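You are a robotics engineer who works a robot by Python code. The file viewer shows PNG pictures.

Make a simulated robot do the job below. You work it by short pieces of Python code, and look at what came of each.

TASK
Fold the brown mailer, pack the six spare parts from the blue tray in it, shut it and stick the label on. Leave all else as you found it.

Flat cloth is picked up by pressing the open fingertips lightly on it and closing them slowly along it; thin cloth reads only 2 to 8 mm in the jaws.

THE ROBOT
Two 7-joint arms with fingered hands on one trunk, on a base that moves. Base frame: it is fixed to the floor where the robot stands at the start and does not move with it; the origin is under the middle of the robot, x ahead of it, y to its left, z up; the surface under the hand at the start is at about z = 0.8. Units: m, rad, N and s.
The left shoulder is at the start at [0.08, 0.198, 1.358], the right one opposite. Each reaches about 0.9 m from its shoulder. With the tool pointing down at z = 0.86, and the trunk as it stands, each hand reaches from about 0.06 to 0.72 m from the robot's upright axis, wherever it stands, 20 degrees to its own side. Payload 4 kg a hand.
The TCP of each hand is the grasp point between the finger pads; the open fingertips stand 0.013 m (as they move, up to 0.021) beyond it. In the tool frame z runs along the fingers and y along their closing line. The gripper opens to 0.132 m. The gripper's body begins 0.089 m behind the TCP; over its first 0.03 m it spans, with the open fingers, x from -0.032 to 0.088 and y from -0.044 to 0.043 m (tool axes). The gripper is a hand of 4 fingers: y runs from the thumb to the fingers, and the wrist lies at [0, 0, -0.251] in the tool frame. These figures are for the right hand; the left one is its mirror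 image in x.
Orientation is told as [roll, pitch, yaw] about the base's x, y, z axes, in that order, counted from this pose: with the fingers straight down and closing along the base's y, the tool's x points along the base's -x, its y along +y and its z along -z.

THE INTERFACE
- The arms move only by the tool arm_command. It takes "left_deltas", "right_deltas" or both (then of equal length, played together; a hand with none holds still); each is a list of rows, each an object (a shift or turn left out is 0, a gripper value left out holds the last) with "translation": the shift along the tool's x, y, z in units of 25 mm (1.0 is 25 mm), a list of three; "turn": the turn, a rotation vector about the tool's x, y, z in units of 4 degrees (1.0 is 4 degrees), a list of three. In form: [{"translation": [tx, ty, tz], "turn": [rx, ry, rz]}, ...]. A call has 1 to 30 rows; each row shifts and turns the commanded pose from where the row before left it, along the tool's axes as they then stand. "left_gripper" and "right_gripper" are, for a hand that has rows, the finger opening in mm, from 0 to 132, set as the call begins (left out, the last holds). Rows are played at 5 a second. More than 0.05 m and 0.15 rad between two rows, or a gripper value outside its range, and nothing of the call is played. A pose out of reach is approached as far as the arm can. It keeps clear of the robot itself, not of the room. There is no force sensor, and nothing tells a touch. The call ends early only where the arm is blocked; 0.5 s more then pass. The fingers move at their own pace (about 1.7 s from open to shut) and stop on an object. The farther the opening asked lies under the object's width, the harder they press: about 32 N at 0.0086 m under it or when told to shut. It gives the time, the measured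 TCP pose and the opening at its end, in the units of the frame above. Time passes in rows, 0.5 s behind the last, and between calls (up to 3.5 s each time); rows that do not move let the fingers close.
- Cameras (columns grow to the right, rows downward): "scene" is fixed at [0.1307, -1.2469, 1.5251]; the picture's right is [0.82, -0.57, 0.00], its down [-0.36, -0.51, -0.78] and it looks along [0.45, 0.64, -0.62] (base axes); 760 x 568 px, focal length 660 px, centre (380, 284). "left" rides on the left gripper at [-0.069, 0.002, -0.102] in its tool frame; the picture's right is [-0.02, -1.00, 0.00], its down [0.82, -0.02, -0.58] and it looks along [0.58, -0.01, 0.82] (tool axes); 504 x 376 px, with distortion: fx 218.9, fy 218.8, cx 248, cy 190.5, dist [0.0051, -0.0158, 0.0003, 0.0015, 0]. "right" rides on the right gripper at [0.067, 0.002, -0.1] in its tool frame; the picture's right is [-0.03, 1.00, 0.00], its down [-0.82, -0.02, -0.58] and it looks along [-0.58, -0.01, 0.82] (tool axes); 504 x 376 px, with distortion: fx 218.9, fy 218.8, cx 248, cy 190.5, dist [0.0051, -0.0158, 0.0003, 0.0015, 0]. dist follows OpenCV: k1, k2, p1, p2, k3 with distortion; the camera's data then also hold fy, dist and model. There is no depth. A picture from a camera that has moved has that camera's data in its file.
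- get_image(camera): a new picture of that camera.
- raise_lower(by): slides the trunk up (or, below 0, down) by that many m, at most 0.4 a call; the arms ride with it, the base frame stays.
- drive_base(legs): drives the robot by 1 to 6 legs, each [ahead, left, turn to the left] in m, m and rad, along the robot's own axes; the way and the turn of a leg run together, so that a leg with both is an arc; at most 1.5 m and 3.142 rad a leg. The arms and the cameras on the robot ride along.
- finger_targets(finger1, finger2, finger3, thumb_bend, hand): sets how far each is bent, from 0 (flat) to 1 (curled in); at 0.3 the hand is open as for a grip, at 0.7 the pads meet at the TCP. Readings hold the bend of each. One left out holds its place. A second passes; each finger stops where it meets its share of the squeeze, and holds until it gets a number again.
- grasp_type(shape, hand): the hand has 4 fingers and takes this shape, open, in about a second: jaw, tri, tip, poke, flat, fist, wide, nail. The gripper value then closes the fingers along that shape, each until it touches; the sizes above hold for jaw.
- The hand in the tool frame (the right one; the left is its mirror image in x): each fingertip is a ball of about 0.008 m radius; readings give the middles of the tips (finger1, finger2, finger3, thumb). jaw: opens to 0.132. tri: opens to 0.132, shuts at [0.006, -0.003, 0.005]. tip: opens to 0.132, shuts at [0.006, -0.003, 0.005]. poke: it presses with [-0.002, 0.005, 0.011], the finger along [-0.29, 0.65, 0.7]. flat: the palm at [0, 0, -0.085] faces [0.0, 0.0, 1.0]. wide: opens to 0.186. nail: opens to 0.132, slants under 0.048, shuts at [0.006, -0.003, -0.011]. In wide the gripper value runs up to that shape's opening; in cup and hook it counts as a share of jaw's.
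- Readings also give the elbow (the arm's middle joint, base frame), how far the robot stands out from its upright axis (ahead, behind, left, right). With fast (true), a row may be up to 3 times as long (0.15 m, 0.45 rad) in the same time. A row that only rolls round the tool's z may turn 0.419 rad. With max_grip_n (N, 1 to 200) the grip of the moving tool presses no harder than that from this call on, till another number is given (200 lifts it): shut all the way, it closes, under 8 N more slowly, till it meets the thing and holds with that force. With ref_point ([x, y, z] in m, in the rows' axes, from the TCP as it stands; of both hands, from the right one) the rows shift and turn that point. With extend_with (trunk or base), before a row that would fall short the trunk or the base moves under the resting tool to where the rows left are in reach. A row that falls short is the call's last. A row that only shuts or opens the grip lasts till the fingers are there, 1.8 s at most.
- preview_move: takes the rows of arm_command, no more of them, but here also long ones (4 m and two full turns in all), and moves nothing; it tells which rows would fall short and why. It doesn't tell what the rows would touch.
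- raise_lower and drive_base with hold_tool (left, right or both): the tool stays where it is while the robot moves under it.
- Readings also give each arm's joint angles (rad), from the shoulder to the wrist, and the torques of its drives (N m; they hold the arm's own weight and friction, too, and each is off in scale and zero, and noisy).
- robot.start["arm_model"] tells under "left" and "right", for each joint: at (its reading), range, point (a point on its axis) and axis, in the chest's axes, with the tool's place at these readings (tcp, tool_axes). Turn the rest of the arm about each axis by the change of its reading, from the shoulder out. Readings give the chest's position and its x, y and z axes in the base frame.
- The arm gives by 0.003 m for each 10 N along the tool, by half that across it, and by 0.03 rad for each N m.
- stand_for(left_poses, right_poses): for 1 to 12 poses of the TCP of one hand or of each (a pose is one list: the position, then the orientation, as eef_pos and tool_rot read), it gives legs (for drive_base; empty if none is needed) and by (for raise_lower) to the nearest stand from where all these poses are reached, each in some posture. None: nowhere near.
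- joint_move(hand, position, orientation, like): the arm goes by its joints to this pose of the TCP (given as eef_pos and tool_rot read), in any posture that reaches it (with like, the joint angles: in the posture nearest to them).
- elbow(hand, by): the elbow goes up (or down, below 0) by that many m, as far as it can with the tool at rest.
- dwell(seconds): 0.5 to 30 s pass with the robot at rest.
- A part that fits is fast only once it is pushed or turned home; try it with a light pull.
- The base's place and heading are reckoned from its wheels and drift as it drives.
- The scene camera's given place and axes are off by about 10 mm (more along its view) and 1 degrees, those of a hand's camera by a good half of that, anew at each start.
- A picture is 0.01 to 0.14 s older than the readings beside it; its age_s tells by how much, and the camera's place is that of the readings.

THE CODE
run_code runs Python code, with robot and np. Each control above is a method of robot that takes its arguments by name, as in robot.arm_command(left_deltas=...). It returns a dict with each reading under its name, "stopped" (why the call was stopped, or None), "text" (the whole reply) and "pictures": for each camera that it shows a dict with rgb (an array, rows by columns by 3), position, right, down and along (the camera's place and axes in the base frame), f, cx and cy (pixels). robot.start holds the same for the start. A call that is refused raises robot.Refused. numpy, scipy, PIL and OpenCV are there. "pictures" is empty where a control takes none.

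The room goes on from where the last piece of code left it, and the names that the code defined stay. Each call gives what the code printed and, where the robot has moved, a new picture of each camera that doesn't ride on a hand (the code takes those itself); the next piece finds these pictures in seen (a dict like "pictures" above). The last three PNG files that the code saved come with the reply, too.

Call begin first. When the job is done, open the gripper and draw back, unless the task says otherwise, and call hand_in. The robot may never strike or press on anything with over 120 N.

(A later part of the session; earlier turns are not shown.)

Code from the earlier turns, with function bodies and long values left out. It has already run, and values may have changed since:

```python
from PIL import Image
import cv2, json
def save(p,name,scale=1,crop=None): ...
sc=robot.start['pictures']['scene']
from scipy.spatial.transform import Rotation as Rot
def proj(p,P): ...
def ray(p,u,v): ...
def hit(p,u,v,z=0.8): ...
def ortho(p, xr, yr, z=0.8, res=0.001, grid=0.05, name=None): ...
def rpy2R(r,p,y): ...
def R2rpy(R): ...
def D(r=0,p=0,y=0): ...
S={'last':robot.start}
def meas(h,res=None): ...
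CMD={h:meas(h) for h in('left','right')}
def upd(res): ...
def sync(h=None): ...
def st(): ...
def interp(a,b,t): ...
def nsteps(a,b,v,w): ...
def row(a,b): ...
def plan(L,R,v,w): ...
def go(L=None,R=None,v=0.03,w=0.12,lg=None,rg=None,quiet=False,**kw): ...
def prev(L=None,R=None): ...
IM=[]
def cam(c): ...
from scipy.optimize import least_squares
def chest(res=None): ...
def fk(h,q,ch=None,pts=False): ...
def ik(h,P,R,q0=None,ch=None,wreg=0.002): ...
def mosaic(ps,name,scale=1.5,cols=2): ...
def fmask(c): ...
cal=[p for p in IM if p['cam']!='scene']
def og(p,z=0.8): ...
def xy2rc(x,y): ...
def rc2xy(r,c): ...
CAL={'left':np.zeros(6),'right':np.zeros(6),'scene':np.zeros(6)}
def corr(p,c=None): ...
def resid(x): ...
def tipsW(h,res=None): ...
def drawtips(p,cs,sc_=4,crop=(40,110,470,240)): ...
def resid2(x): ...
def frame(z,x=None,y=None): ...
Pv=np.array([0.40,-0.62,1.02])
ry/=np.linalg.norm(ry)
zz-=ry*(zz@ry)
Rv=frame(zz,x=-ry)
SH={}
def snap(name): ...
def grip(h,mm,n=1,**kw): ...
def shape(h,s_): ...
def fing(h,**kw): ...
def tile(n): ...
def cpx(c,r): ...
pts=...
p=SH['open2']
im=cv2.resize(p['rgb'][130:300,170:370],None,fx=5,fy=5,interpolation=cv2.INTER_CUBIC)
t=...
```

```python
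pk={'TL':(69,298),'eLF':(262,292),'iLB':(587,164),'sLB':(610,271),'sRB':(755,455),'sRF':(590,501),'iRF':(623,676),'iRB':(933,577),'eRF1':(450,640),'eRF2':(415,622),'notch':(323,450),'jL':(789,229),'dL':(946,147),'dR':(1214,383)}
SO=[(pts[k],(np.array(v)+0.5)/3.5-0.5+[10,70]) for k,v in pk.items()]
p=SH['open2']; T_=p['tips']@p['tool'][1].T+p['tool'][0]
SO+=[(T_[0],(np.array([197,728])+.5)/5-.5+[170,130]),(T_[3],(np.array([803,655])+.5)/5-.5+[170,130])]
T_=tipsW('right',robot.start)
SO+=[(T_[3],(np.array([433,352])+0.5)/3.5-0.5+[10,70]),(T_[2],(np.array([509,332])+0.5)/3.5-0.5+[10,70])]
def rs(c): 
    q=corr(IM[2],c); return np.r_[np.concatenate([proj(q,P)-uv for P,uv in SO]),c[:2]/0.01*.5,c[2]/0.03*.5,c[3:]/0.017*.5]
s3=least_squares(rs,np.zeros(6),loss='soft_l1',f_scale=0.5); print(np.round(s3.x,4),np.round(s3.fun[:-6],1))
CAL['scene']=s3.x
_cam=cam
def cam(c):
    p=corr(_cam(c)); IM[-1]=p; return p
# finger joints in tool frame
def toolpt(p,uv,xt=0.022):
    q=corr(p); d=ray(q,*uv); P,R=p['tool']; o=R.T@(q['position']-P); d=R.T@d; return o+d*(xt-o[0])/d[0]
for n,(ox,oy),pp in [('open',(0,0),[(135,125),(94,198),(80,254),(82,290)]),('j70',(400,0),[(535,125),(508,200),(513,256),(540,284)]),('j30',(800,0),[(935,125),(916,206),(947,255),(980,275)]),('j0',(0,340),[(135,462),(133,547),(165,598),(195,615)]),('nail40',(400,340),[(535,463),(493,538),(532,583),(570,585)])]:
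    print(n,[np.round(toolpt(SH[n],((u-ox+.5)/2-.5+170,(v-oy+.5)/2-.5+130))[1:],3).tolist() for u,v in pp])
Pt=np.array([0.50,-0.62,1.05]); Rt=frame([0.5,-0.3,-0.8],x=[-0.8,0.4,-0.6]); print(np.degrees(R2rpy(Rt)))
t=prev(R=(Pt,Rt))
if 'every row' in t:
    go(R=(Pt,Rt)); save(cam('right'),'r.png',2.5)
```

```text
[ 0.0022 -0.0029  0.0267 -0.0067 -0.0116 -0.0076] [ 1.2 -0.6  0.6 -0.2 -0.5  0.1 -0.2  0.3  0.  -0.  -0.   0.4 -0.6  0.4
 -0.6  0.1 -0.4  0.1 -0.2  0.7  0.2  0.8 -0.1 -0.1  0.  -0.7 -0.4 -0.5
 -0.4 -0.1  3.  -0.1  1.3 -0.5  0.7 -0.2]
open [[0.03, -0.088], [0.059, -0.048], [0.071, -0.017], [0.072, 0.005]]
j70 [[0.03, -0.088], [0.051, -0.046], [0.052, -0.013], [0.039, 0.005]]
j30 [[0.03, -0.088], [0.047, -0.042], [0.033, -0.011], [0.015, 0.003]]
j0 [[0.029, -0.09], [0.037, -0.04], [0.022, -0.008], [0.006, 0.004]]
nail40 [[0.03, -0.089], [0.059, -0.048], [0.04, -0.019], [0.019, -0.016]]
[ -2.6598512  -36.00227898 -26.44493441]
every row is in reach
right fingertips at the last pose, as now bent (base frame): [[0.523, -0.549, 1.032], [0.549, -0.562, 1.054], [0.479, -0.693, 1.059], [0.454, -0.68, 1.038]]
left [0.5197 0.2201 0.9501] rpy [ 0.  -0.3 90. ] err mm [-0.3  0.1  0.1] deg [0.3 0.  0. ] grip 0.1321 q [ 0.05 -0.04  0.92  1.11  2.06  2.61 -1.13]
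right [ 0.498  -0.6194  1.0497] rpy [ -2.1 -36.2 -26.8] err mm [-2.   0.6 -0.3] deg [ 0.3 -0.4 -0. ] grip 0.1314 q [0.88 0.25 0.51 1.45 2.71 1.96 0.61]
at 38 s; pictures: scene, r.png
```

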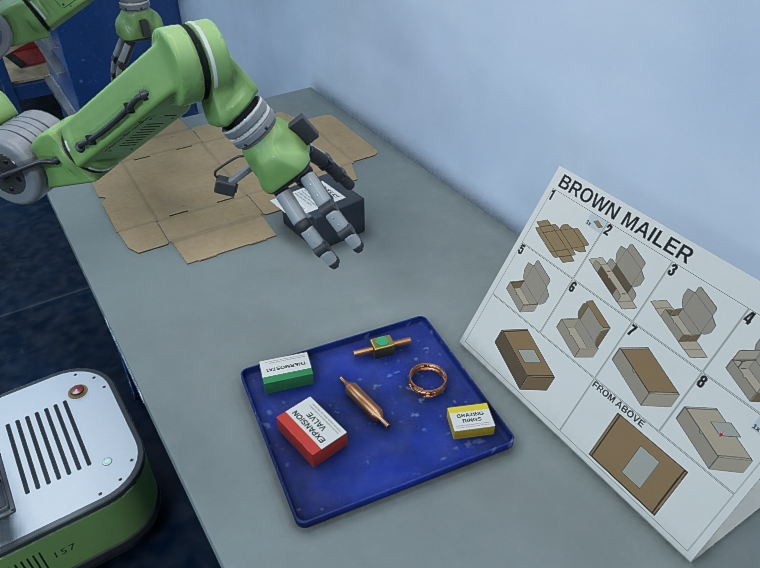

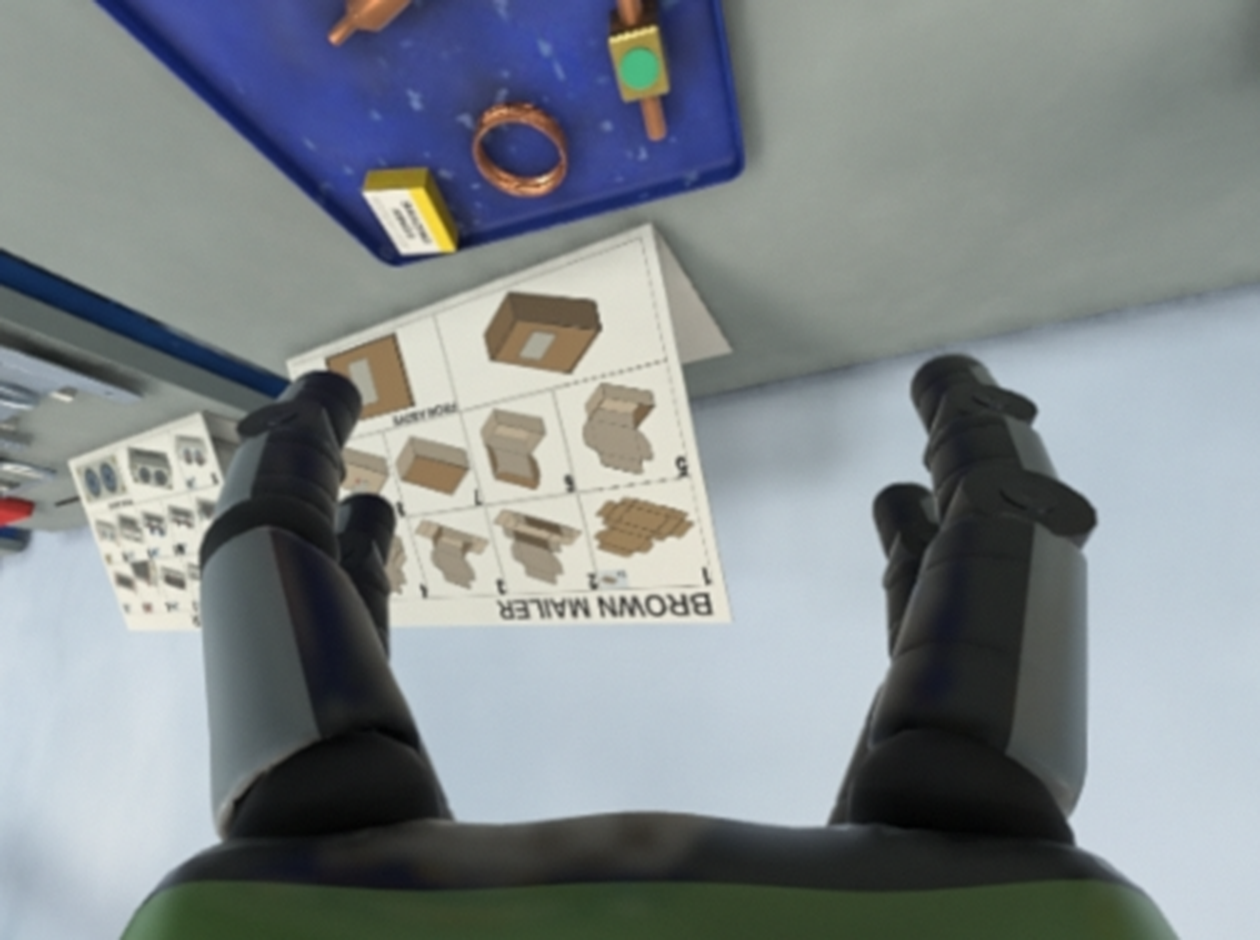

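```python
go(R=([0.45,-0.25,1.0],D(0,0,60)),v=0.04)
fr=[p['rgb'].astype(float) for p in IM if p['cam']=='scene']; av=np.mean(fr,0).astype(np.uint8)
# sheet corners
src=np.float32([[559.5,165.5],[460,341.5],[691.5,561.5]])
# 4th corner from the line intersection: top edge and right edge
def inter(a,b,c,d):
    l1=np.cross([*a,1],[*b,1]); l2=np.cross([*c,1],[*d,1]); x=np.cross(l1,l2); return x[:2]/x[2]
c4=inter((559.5,165.5),(760,281),(691.5,561.5),(760,436)); print(c4)
H=cv2.getPerspectiveTransform(np.float32([src[0],c4,src[2],src[1]]),np.float32([[0,0],[1400,0],[1400,1050],[0,1050]]))
Image.fromarray(cv2.warpPerspective(av,H,(1400,1050),flags=cv2.INTER_CUBIC)).save('sheet.png')
```

```text
left [0.5205 0.2225 0.9497] rpy [ 0.  -0.4 90. ] err mm [ 0.5  2.5 -0.3] deg [0.4 0.  0. ] grip 0.1321 q [ 0.05  0.01  0.74  1.23  2.06  2.61 -1.13]
right [ 0.4482 -0.2479  1.0013] rpy [ 0.  -0.2 59.8] err mm [-1.8  2.1  1.3] deg [ 0.2 -0.1 -0.2] grip 0.1314 q [ 0.14 -0.46  1.35  1.14  1.96  2.74 -0.8 ]
[824.36404934 318.07754463]
at 42 s; pictures: scene, sheet.png
```

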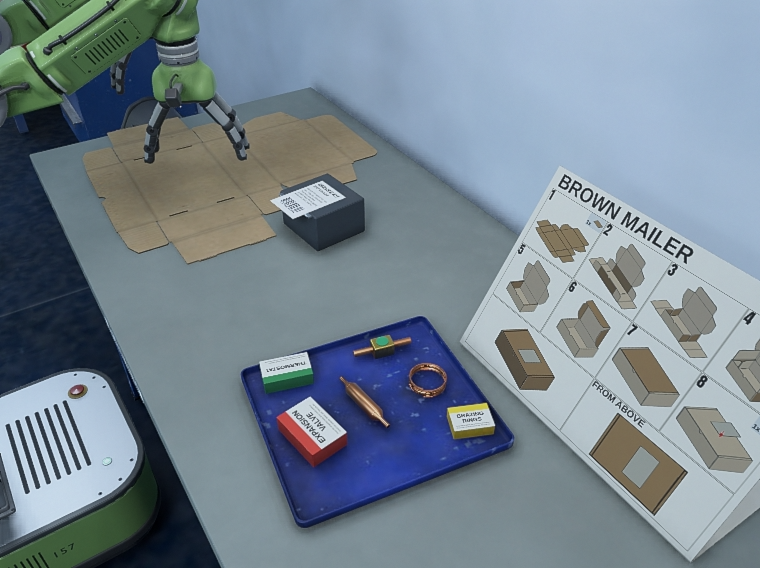

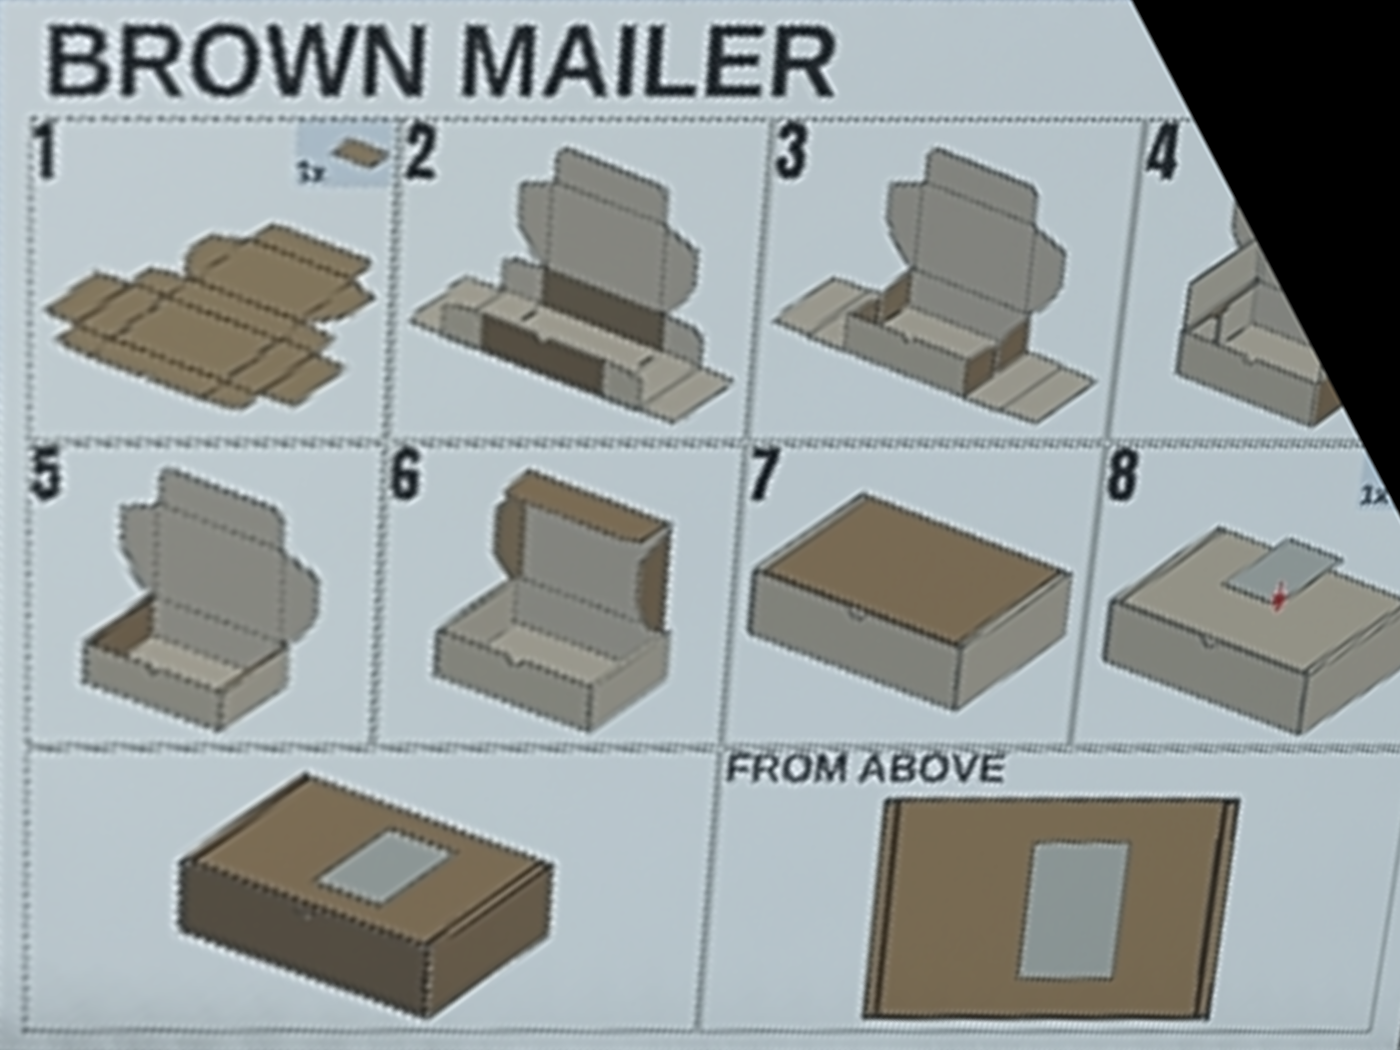

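```python
def jac(h,res=None):
    res=res or S['last']; q=np.array(res[h+'_joint angles']); ch=chest(res); p0,R0_=fk(h,q,ch); J=np.zeros((6,7))
    for i in range(7):
        d=q.copy(); d[i]+=1e-4; p,R=fk(h,d,ch); J[:3,i]=(p-p0)/1e-4; J[3:,i]=Rot.from_matrix(R@R0_.T).as_rotvec()/1e-4
    return J
def rep(h):
    r=S['last']; p,R=meas(h); T=tipsW(h)
    print(h,'cmd',np.round(CMD[h][0],4),'err',np.round((p-CMD[h][0])*1000,1),'rot',np.round(np.degrees(Rot.from_matrix(R@CMD[h][1].T).as_rotvec()),1),'tipz',np.round(T[:,2],4),'w',r[h+'_grip_width'],'tq',r[h+'_joint torques'])
go(L=([0.487,0.07,0.84],D(0,0,87)),quiet=True); rep('left')
for z in [0.826,0.822,0.819,0.817,0.815,0.813,0.811]:
    go(L=([0.487,0.07,z],None),quiet=True); rep('left')
save(cam('left'),'l.png',2)
```

```text
left cmd [0.487 0.07  0.84 ] err [ 1.8  0.9 -2.7] rot [0.3 0.2 0. ] tipz [0.8324 0.8325 0.8319 0.8319] w 0.1321 tq [1.44, 15.16, 6.29, 9.27, -0.11, -0.18, 0.08]
left cmd [0.487 0.07  0.826] err [ 2.4  1.4 -3.1] rot [ 0.1 -0.1  0.1] tipz [0.8176 0.8178 0.8179 0.8178] w 0.1321 tq [1.48, 15.7, 6.42, 9.33, -0.13, -0.19, 0.02]
left cmd [0.487 0.07  0.822] err [ 2.2  1.2 -1.9] rot [-0.  -0.1  0.1] tipz [0.8148 0.8151 0.8151 0.8149] w 0.1321 tq [1.12, 16.17, 6.46, 9.09, -0.11, -0.26, 0.01]
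left cmd [0.487 0.07  0.819] err [ 2.8  1.7 -0.7] rot [-0.  -0.1  0.1] tipz [0.813  0.8133 0.8133 0.8131] w 0.1321 tq [1.57, 15.8, 6.29, 8.95, -0.13, -0.16, 0.07]
left cmd [0.487 0.07  0.817] err [ 1.4  0.3 -1.4] rot [-0.  -0.1  0.1] tipz [0.8103 0.8106 0.8106 0.8104] w 0.1321 tq [0.92, 16.17, 6.13, 8.76, -0.16, -0.22, 0.01]
left cmd [0.487 0.07  0.815] err [-0.2 -0.5  1. ] rot [-0.  -0.1  0.1] tipz [0.8107 0.811  0.811  0.8108] w 0.1321 tq [0.57, 15.13, 5.99, 8.74, -0.11, -0.03, -0.03]
left cmd [0.487 0.07  0.813] err [ 0.6 -0.4  1.6] rot [-0.  -0.1  0.1] tipz [0.8093 0.8096 0.8096 0.8094] w 0.1321 tq [1.31, 13.83, 4.91, 7.17, -0.11, -0.22, 0.09]
left cmd [0.487 0.07  0.811] err [ 0.8 -0.8  3.2] rot [-0.  -0.2  0.1] tipz [0.8088 0.8091 0.8094 0.8092] w 0.1321 tq [-0.46, 12.14, 4.5, 6.29, 0.17, 0.08, 0.01]
at 47 s; pictures: scene, l.png
```

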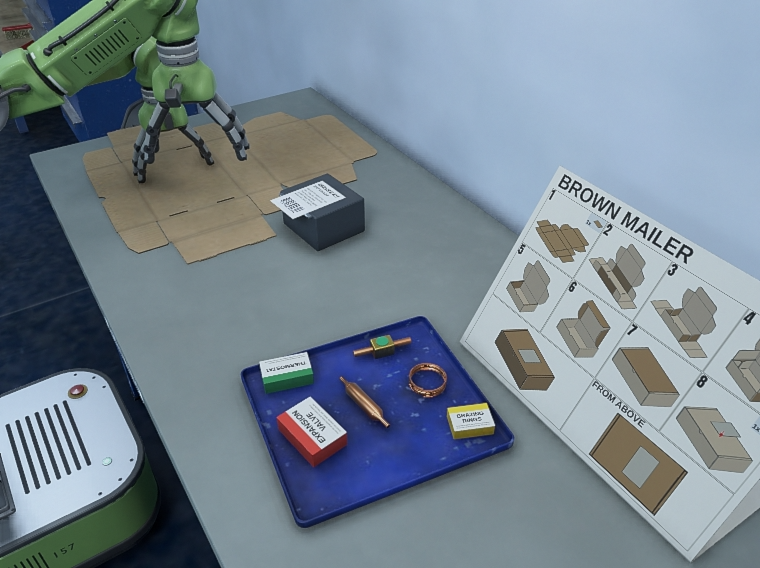

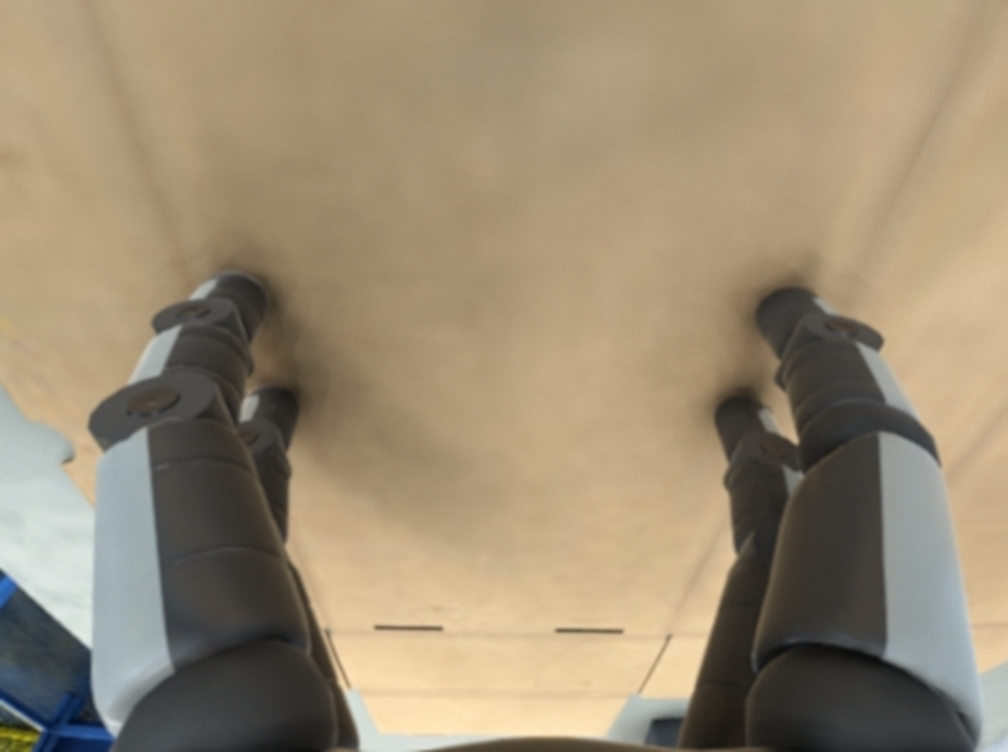

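```python
BX={'c':np.array([0.4869,0.026,0.8]),'yaw':-3.2}
def Rb(): return Rot.from_euler('z',BX['yaw'],degrees=True).as_matrix()
def B(x,y,z): return BX['c']+Rb()@np.array([x,y,z])
def toB(P): return (np.asarray(P)-BX['c'])@Rb()
def DB(r=0,p=0,y=0): return Rb()@D(r,p,y)
def tipoff(h,idx): return np.array(S['last'][h+'_fingertips'])[list(idx)].mean(0)
def at(P,R,off): return (np.asarray(P)-R@np.asarray(off),R)
def setgrip(h,mm,**kw):
    grip(h,mm,**kw); upd(robot.dwell(seconds=1.0)); print(h,S['last'][h+'_grip_width'],S['last'][h+'_fingertips'])
setgrip('right',50)
off=tipoff('right',(2,3)); Rr=DB(35,0,0)
W=[at(B(0,-0.315,0.10),Rr,off),at(B(0,-0.315,0.025),Rr,off)]
t=prev(R=W)
if 'every row' in t:
    go(R=W); rep('right')
    for z in [0.017,0.014,0.012,0.010]:
        go(R=at(B(0,-0.315,z),Rr,off),quiet=True); rep('right')
save(cam('right'),'r.png',2); save(cam('scene'),'s.png',4,(130,160,330,310))
```

```text
right 0.0494 [[0.0183, 0.032, 0.005], [-0.0183, 0.0322, 0.0048], [-0.0187, -0.0331, 0.0053], [0.0183, -0.0335, 0.0054]]
every row is in reach
right fingertips at the last pose, as now bent (base frame): [[0.453, -0.233, 0.862], [0.489, -0.235, 0.863], [0.486, -0.289, 0.825], [0.45, -0.287, 0.825]]
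left [0.4892 0.0679 0.8147] rpy [-0.1 -0.1 87.1] err mm [ 2.2 -2.1  3.7] deg [ 0.1 -0.1  0.1] grip 0.1309 q [-0.3   0.13  0.26  1.31  2.42  2.1  -0.47]
right [ 0.4674 -0.2645  0.8475] rpy [35.2 -0.1 -3.2] err mm [-3.1 -0.2 -1. ] deg [ 0.2 -0.1 -0. ] grip 0.0494 q [ 0.51 -0.    0.64  0.94  2.86  2.31  0.35]
right cmd [ 0.4705 -0.2643  0.8485] err [-3.1 -0.2 -1. ] rot [ 0.2 -0.1 -0. ] tipz [0.8618 0.8624 0.8241 0.8238] w 0.0494 tq [-0.63, 11.8, 14.62, 8.38, 0.51, 0.34, 0.0]
right cmd [ 0.4705 -0.2643  0.8405] err [-1.7  0.1  1.5] rot [ 0.4 -0.1 -0.1] tipz [0.8564 0.857  0.8185 0.8182] w 0.0494 tq [-0.84, 11.59, 14.87, 8.54, 0.53, 0.35, 0.01]
right cmd [ 0.4705 -0.2643  0.8375] err [-1.7  1.1  1. ] rot [ 0.2 -0.1  0. ] tipz [0.8528 0.8534 0.8151 0.8147] w 0.0494 tq [-0.04, 11.09, 14.57, 8.61, 0.49, 0.39, -0.01]
right cmd [ 0.4705 -0.2643  0.8355] err [-1.5  1.   1.3] rot [ 0.2 -0.1  0. ] tipz [0.8511 0.8517 0.8134 0.813 ] w 0.0494 tq [-1.21, 11.82, 14.0, 8.06, 0.5, 0.36, -0.02]
right cmd [ 0.4705 -0.2643  0.8335] err [-1.1  0.7  1.7] rot [ 0.2 -0.1  0. ] tipz [0.8495 0.8501 0.8118 0.8114] w 0.0494 tq [-0.27, 11.65, 14.44, 8.16, 0.51, 0.3, 0.01]
at 57 s; pictures: scene, r.png, s.png
```

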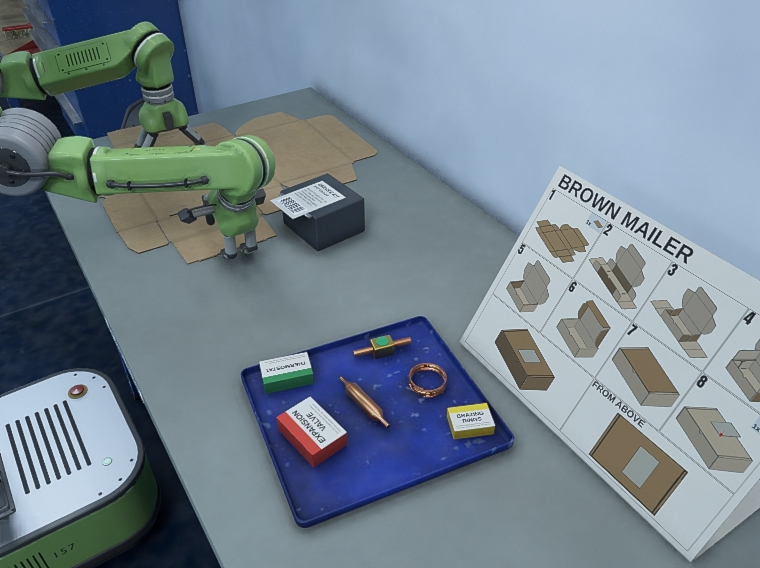

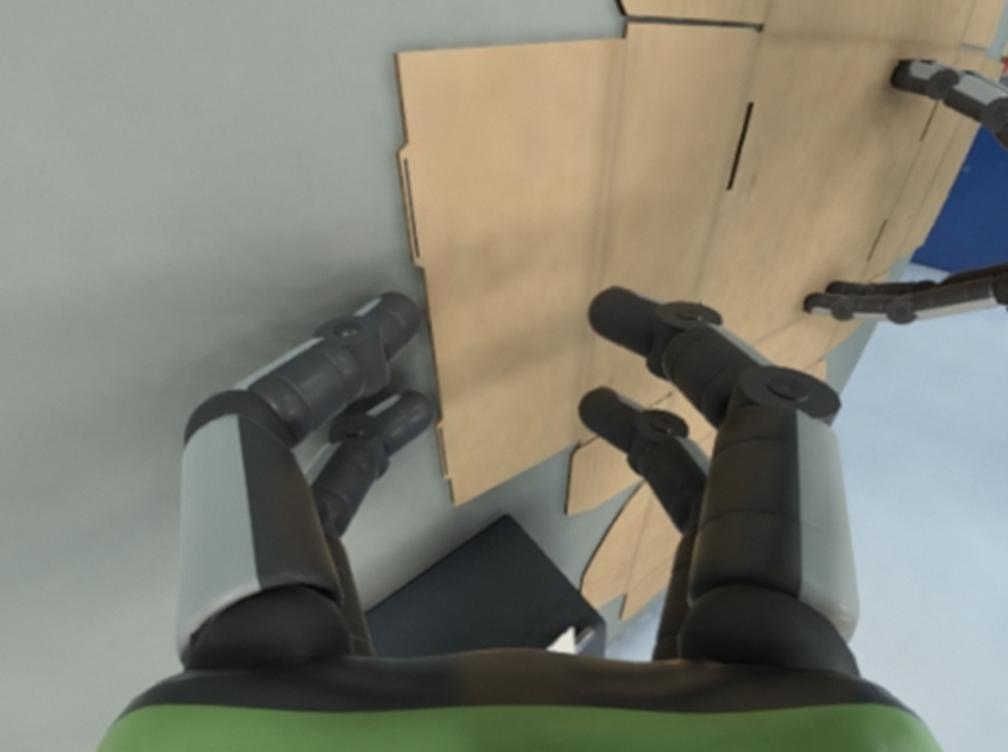

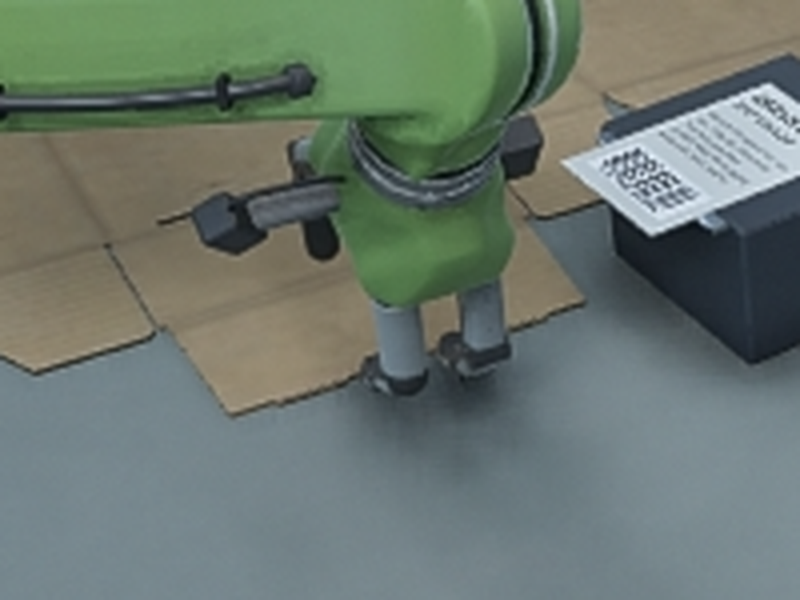

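```python
for z in [0.008,0.0065,0.005]:
    go(R=at(B(0,-0.315,z),Rr,off),quiet=True); rep('right'); print(S['last']['right_fingertips'][2:])
```

```text
right cmd [ 0.4705 -0.2643  0.8315] err [-1.2  1.4 -0.8] rot [ 0.2 -0.1  0. ] tipz [0.845  0.8456 0.8073 0.8084] w 0.0488 tq [-0.04, 10.86, 14.4, 8.41, 0.39, 0.39, -0.04]
[[-0.0187, -0.0331, 0.0053], [0.0182, -0.0322, 0.0045]]
right cmd [ 0.4705 -0.2643  0.83  ] err [-0.5  1.3  1.4] rot [ 0.2 -0.1  0. ] tipz [0.8457 0.8463 0.808  0.8091] w 0.0489 tq [-0.88, 10.69, 12.84, 7.05, 0.3, 0.22, -0.02]
[[-0.0187, -0.0331, 0.0053], [0.0182, -0.0322, 0.0045]]
right cmd [ 0.4705 -0.2643  0.8285] err [-0.2  1.2  3. ] rot [ 0.1 -0.  -0.1] tipz [0.8458 0.8464 0.8081 0.8093] w 0.0486 tq [-1.27, 10.74, 12.05, 6.72, 0.44, -0.09, -0.03]
[[-0.0187, -0.0331, 0.0053], [0.0182, -0.0322, 0.0045]]
at 60 s; pictures: scene
```

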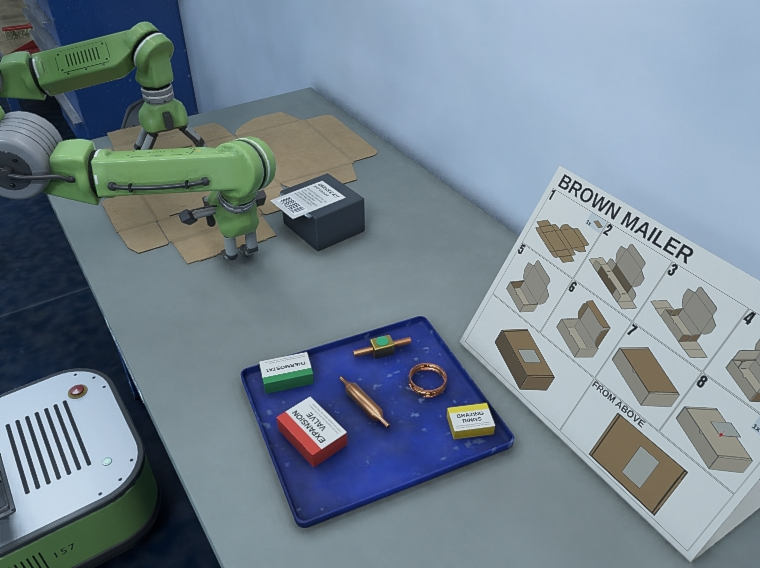

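```python
ims=[]
for y in [-0.310,-0.306,-0.303,-0.300,-0.297]:
    go(R=at(B(0,y,0.0062),Rr,off),quiet=True); rep('right'); print(np.round(toB(tipsW('right')[2:]),4).tolist()); ims.append(cam('right'))
mosaic([p['rgb'][10:270,130:330] for p in ims],'m.png',2.2,3)
```

```text
right cmd [ 0.4707 -0.2593  0.8297] err [0.3 0.4 2.2] rot [0.1 0.1 0. ] tipz [0.8462 0.8467 0.8085 0.8085] w 0.0509 tq [-1.5, 8.96, 12.32, 6.95, 0.42, 0.15, -0.04]
[[0.0187, -0.3094, 0.0085], [-0.019, -0.31, 0.0085]]
right cmd [ 0.471  -0.2553  0.8297] err [0.3 0.9 3.2] rot [-0.2 -0.2 -0. ] tipz [0.847  0.8477 0.8097 0.8095] w 0.0502 tq [-1.44, 8.58, 11.12, 6.28, 0.41, 0.05, -0.02]
[[0.0188, -0.305, 0.0097], [-0.0189, -0.3056, 0.0095]]
right cmd [ 0.4711 -0.2523  0.8297] err [ 0.1 -0.8  2.4] rot [-0.2 -0.2 -0. ] tipz [0.8462 0.8469 0.8089 0.8087] w 0.0493 tq [-1.51, 8.01, 11.24, 6.16, 0.39, 0.19, -0.07]
[[0.0187, -0.3037, 0.0089], [-0.019, -0.3043, 0.0087]]
right cmd [ 0.4713 -0.2493  0.8297] err [ 0.5 -2.4  3.3] rot [-0.4 -0.1 -0.1] tipz [0.847  0.8476 0.8089 0.8093] w 0.0503 tq [-3.43, 7.18, 10.04, 5.76, 0.76, 0.59, 0.0]
[[0.0184, -0.3038, 0.0089], [-0.0189, -0.3025, 0.0093]]
right cmd [ 0.4715 -0.2464  0.8297] err [ 0.  -3.3  3.6] rot [-0.4 -0.3 -0.1] tipz [0.8473 0.848  0.8093 0.8096] w 0.0519 tq [-3.43, 7.32, 9.9, 5.95, 1.21, 0.88, -0.05]
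[[0.0181, -0.3018, 0.0093], [-0.0183, -0.3007, 0.0096]]
at 63 s; pictures: scene, m.png
```

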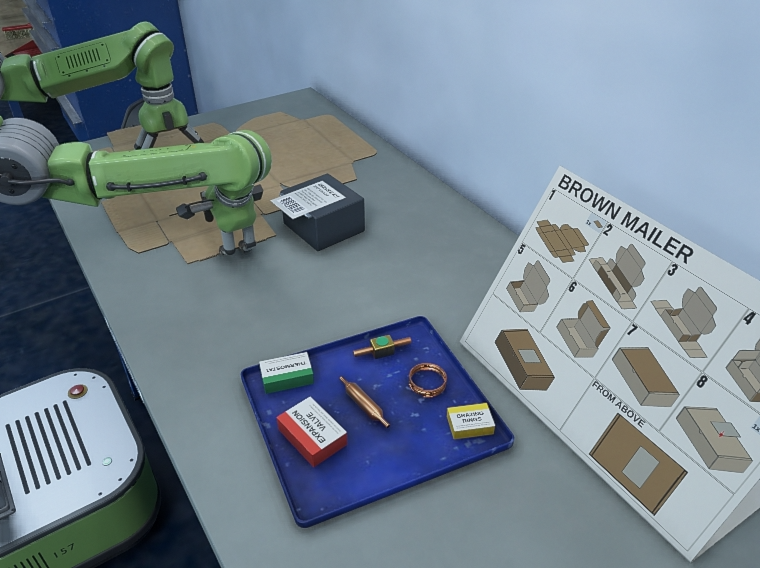

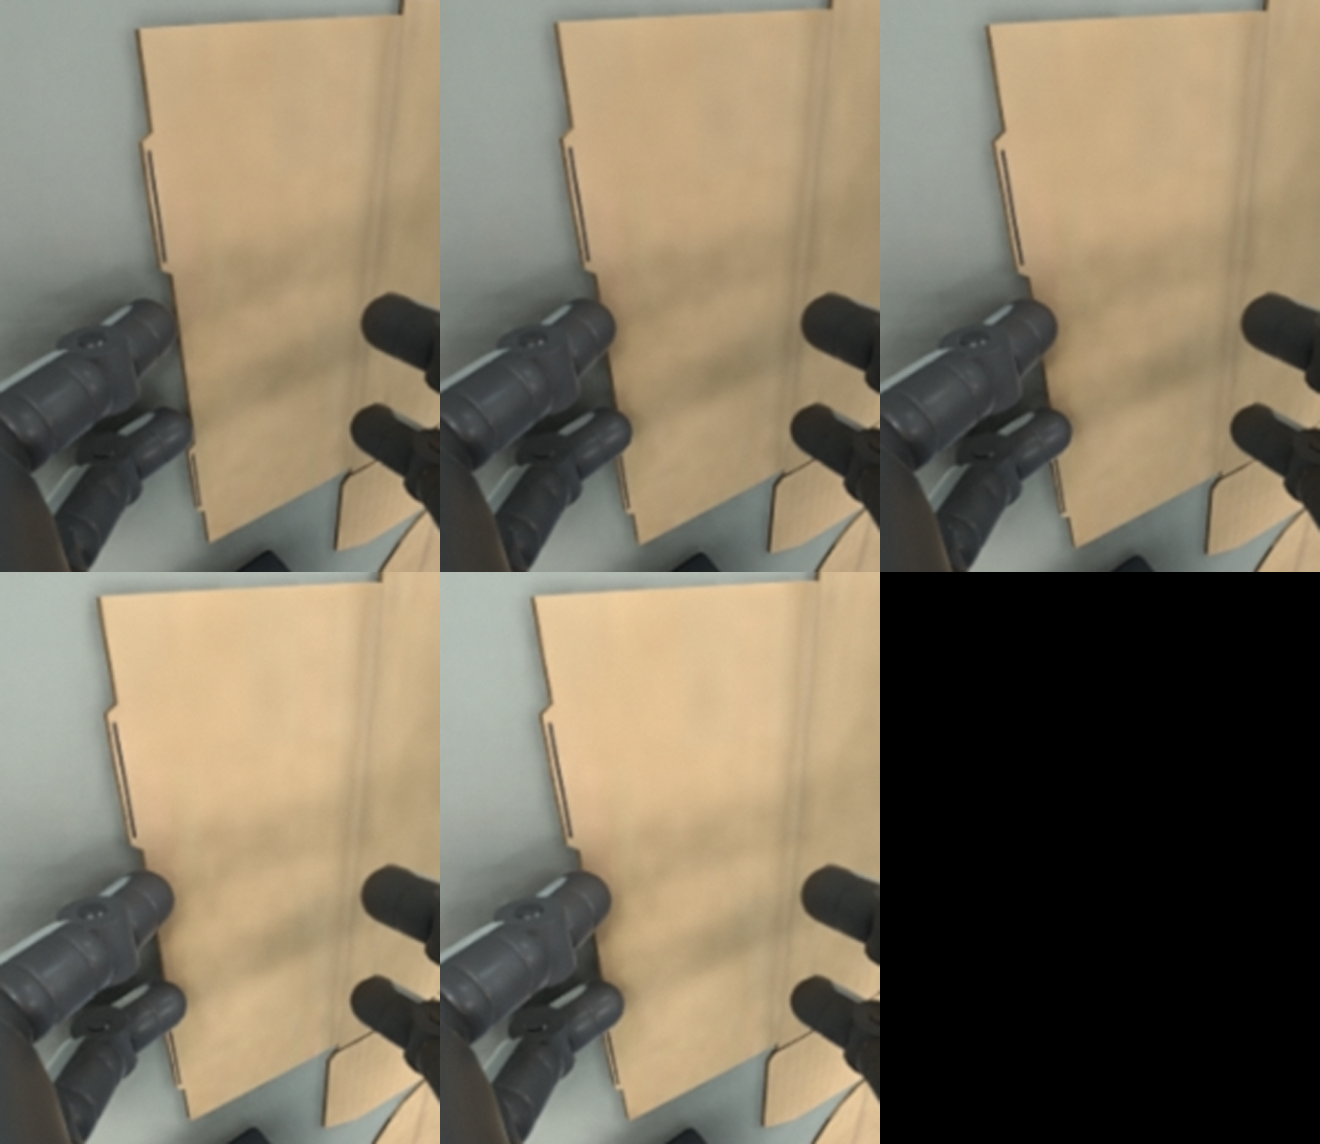

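```python
def rotabout(pose,P,axis,deg,frac=1.0):
    a=np.asarray(axis,float); Q=Rot.from_rotvec(a*np.radians(deg)).as_matrix(); Qf=Rot.from_rotvec(a*np.radians(deg*frac)).as_matrix()
    return (P+Q@(pose[0]-P),Qf@pose[1])
p0=at(B(0,-0.2985,0.0085),Rr,off); ex=Rb()[:,0]; ey=Rb()[:,1]; hinge=B(0,-0.1355,0.0015)
ims=[]
for a in [3,8]:
    go(R=rotabout(p0,hinge,-ex,a),v=0.006,quiet=True); rep('right'); ims.append(cam('right'))
mosaic(ims,'m.png',1.4,2)
```

```text
right cmd [ 0.4715 -0.2461  0.8392] err [-0.8  0.6  1.3] rot [ 0.  -0.   0.1] tipz [0.8523 0.8527 0.8176 0.8191] w 0.0493 tq [-0.9, 10.43, 13.75, 8.91, 0.77, 0.58, -0.01]
right cmd [ 0.4717 -0.2423  0.851 ] err [-0.   1.  -0.2] rot [-0.3 -0.2 -0.2] tipz [0.8603 0.8619 0.8326 0.8316] w 0.0494 tq [-0.03, 10.68, 14.01, 8.1, 0.44, 0.35, -0.06]
at 65 s; pictures: scene, m.png
```

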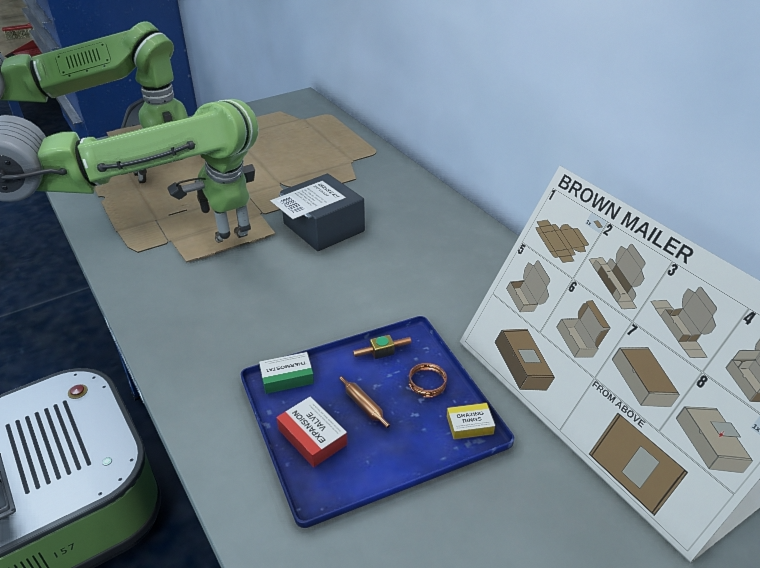

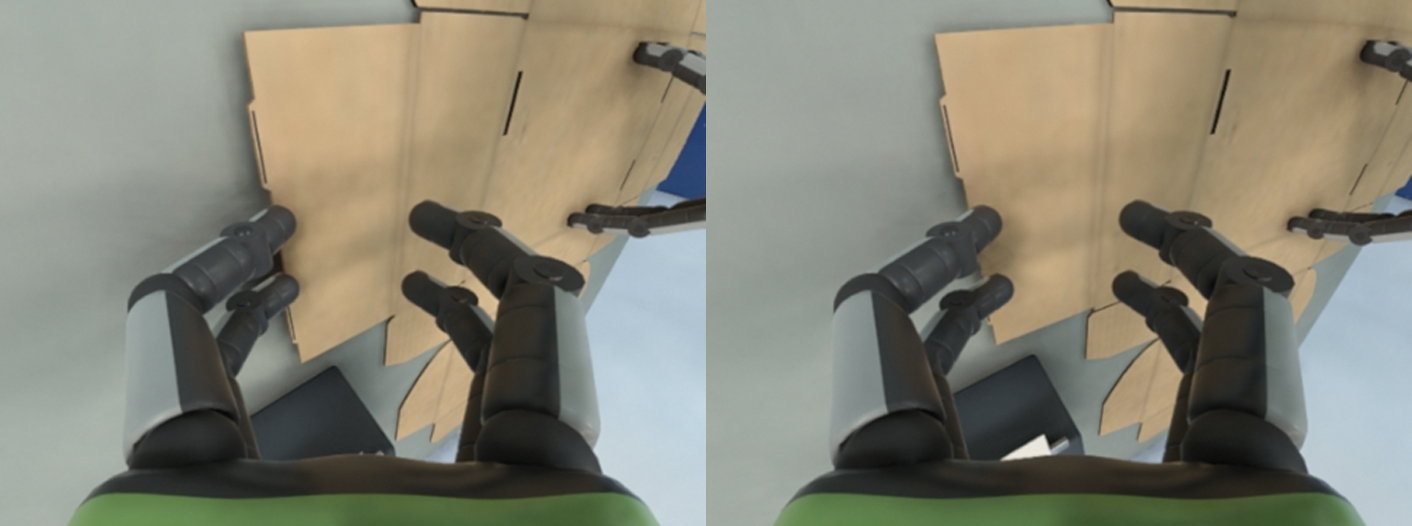

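```python
def boxortho(ps,xr,yr,z=0.0025,res=0.0005,bx=None):
    xs=np.arange(xr[1],xr[0],-res); ys=np.arange(yr[1],yr[0],-res); X,Y=np.meshgrid(xs,ys,indexing='ij')
    P=np.stack([X,Y,np.full_like(X,z)],-1)@Rb().T+BX['c']; acc=0; ws=0
    for q in ps:
        uv=proj(q,P).astype(np.float32); im=cv2.remap(q['rgb'],uv[...,0],uv[...,1],cv2.INTER_CUBIC).astype(float)
        m=fmask(q['cam']) if (q['cam']!='scene' and len(ps)>1) else np.full(q['rgb'].shape[:2],255,np.uint8)
        mk=cv2.remap(m,uv[...,0],uv[...,1],cv2.INTER_LINEAR)>250
        d2=((P-q['position'])**2).sum(-1); w=mk*((q['position'][2]-P[...,2])/d2**1.5)**4
        acc=acc+im*w[...,None]; ws=ws+w
    return (acc/np.maximum(ws,1e-9)[...,None]).clip(0,255).astype(np.uint8)
cq=[corr(p) for p in cal]
im=boxortho(cq,(-0.19,0.45),(-0.32,0.32),z=0.003).astype(float); g=im[...,0]
def prof(line,coords):
    from scipy.signal import find_peaks
    from scipy.ndimage import gaussian_filter1d as gf
    l=gf(line,1.5); pk,_=find_peaks(gf(line,12)-l,height=1.2); e,_=find_peaks(np.abs(np.gradient(l)),height=3)
    print(' creases',np.round(coords[pk],4),' edges',np.round(coords[e],4))
xs=np.arange(0.45,-0.19,-0.0005); ys=np.arange(0.32,-0.32,-0.0005)
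def alongy(x0,x1): print('x',x0,x1); prof(g[(xs>x0)&(xs<x1)].mean(0),ys)
def alongx(y0,y1): print('y',y0,y1); prof(g[:,(ys>y0)&(ys<y1)].mean(1),xs)
alongy(-0.02,0.02); alongy(0.04,0.06); alongy(-0.06,-0.04); alongy(-0.14,-0.11); alongy(0.11,0.14); alongy(0.27,0.31); alongy(0.36,0.39)
alongx(0.05,0.1); alongx(-0.1,-0.05); alongx(0.15,0.19); alongx(-0.19,-0.15); alongx(0.23,0.25); alongx(-0.25,-0.23); alongx(-0.29,-0.28)
Image.fromarray(im.astype(np.uint8)).save('comp.png')
```

```text
x -0.02 0.02
 creases [ 0.309   0.2905  0.2235  0.217   0.139  -0.056  -0.0715 -0.1365 -0.2145
 -0.222  -0.2485 -0.2985]  edges [ 0.306   0.303   0.289  -0.2965]
x 0.04 0.06
 creases [ 0.3105  0.223   0.217   0.2     0.1325 -0.1055 -0.13   -0.1975 -0.2145
 -0.2225 -0.247  -0.2985 -0.3015]  edges [ 0.3045  0.293   0.135   0.1305 -0.1275 -0.1325 -0.2975]
x -0.06 -0.04
 creases [ 0.3045  0.281   0.224   0.2165  0.1655  0.1325 -0.065  -0.13   -0.215
 -0.221  -0.2505 -0.2595 -0.271  -0.2985 -0.3015]  edges [ 0.303   0.3005  0.135   0.1305 -0.128  -0.1325 -0.297 ]
x -0.14 -0.11
 creases [ 0.3105  0.292   0.2245  0.2065  0.135   0.096   0.043  -0.134  -0.1515
 -0.1745 -0.197  -0.205  -0.2225 -0.2555]  edges [ 0.29    0.2225 -0.2205]
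x 0.11 0.14
 creases [ 0.299   0.225   0.1775  0.136   0.056  -0.0555 -0.1335 -0.154  -0.1775
 -0.2    -0.222  -0.2455 -0.2655 -0.305 ]  edges [ 0.2975  0.2225 -0.2205 -0.244  -0.307 ]
x 0.27 0.31
 creases [ 0.304   0.2005  0.157   0.1295  0.0885 -0.072  -0.125  -0.143  -0.1955
 -0.2575 -0.275  -0.2875 -0.3015 -0.3095]  edges [ 0.3015  0.198  -0.1935 -0.255  -0.2895 -0.308 ]
x 0.36 0.39
 creases [ 0.2975  0.1255 -0.08   -0.1215 -0.1625]  edges [ 0.3175  0.123  -0.119 ]
y 0.05 0.1
 creases [ 0.4245  0.3635  0.348   0.24    0.226   0.1695  0.112   0.0905 -0.0165
 -0.035  -0.0915 -0.127  -0.172 ]  edges [ 0.421   0.361  -0.1695]
y -0.1 -0.05
 creases [ 0.426   0.381   0.3495  0.169   0.1135  0.0905 -0.05   -0.093  -0.117
 -0.1545 -0.1725]  edges [-0.1705]
y 0.15 0.19
 creases [ 0.355   0.335   0.277   0.2475  0.242   0.179   0.167   0.093  -0.0435
 -0.094  -0.1675]  edges [ 0.353   0.1645  0.0945  0.0915 -0.0925 -0.0955 -0.165 ]
y -0.19 -0.15
 creases [ 0.334   0.2595  0.182   0.1675  0.094   0.0415 -0.094  -0.168 ]  edges [ 0.165   0.0955  0.093  -0.0925 -0.0955 -0.1655]
y 0.23 0.25
 creases [ 0.407   0.3745  0.35    0.2905  0.247   0.245   0.241   0.09   -0.0905]  edges [ 0.3485  0.0875 -0.088 ]
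y -0.25 -0.23
 creases [ 0.286   0.229   0.0905  0.0225 -0.09  ]  edges [ 0.0885 -0.088 ]
y -0.29 -0.28
 creases [ 0.3345  0.3145  0.3065  0.2885  0.2705  0.1805  0.1675  0.158   0.152
  0.149   0.1175  0.088   0.052   0.0395 -0.014  -0.0885 -0.1225]  edges [ 0.3175  0.1155  0.086  -0.086 ]
at 65 s; pictures: comp.png
```

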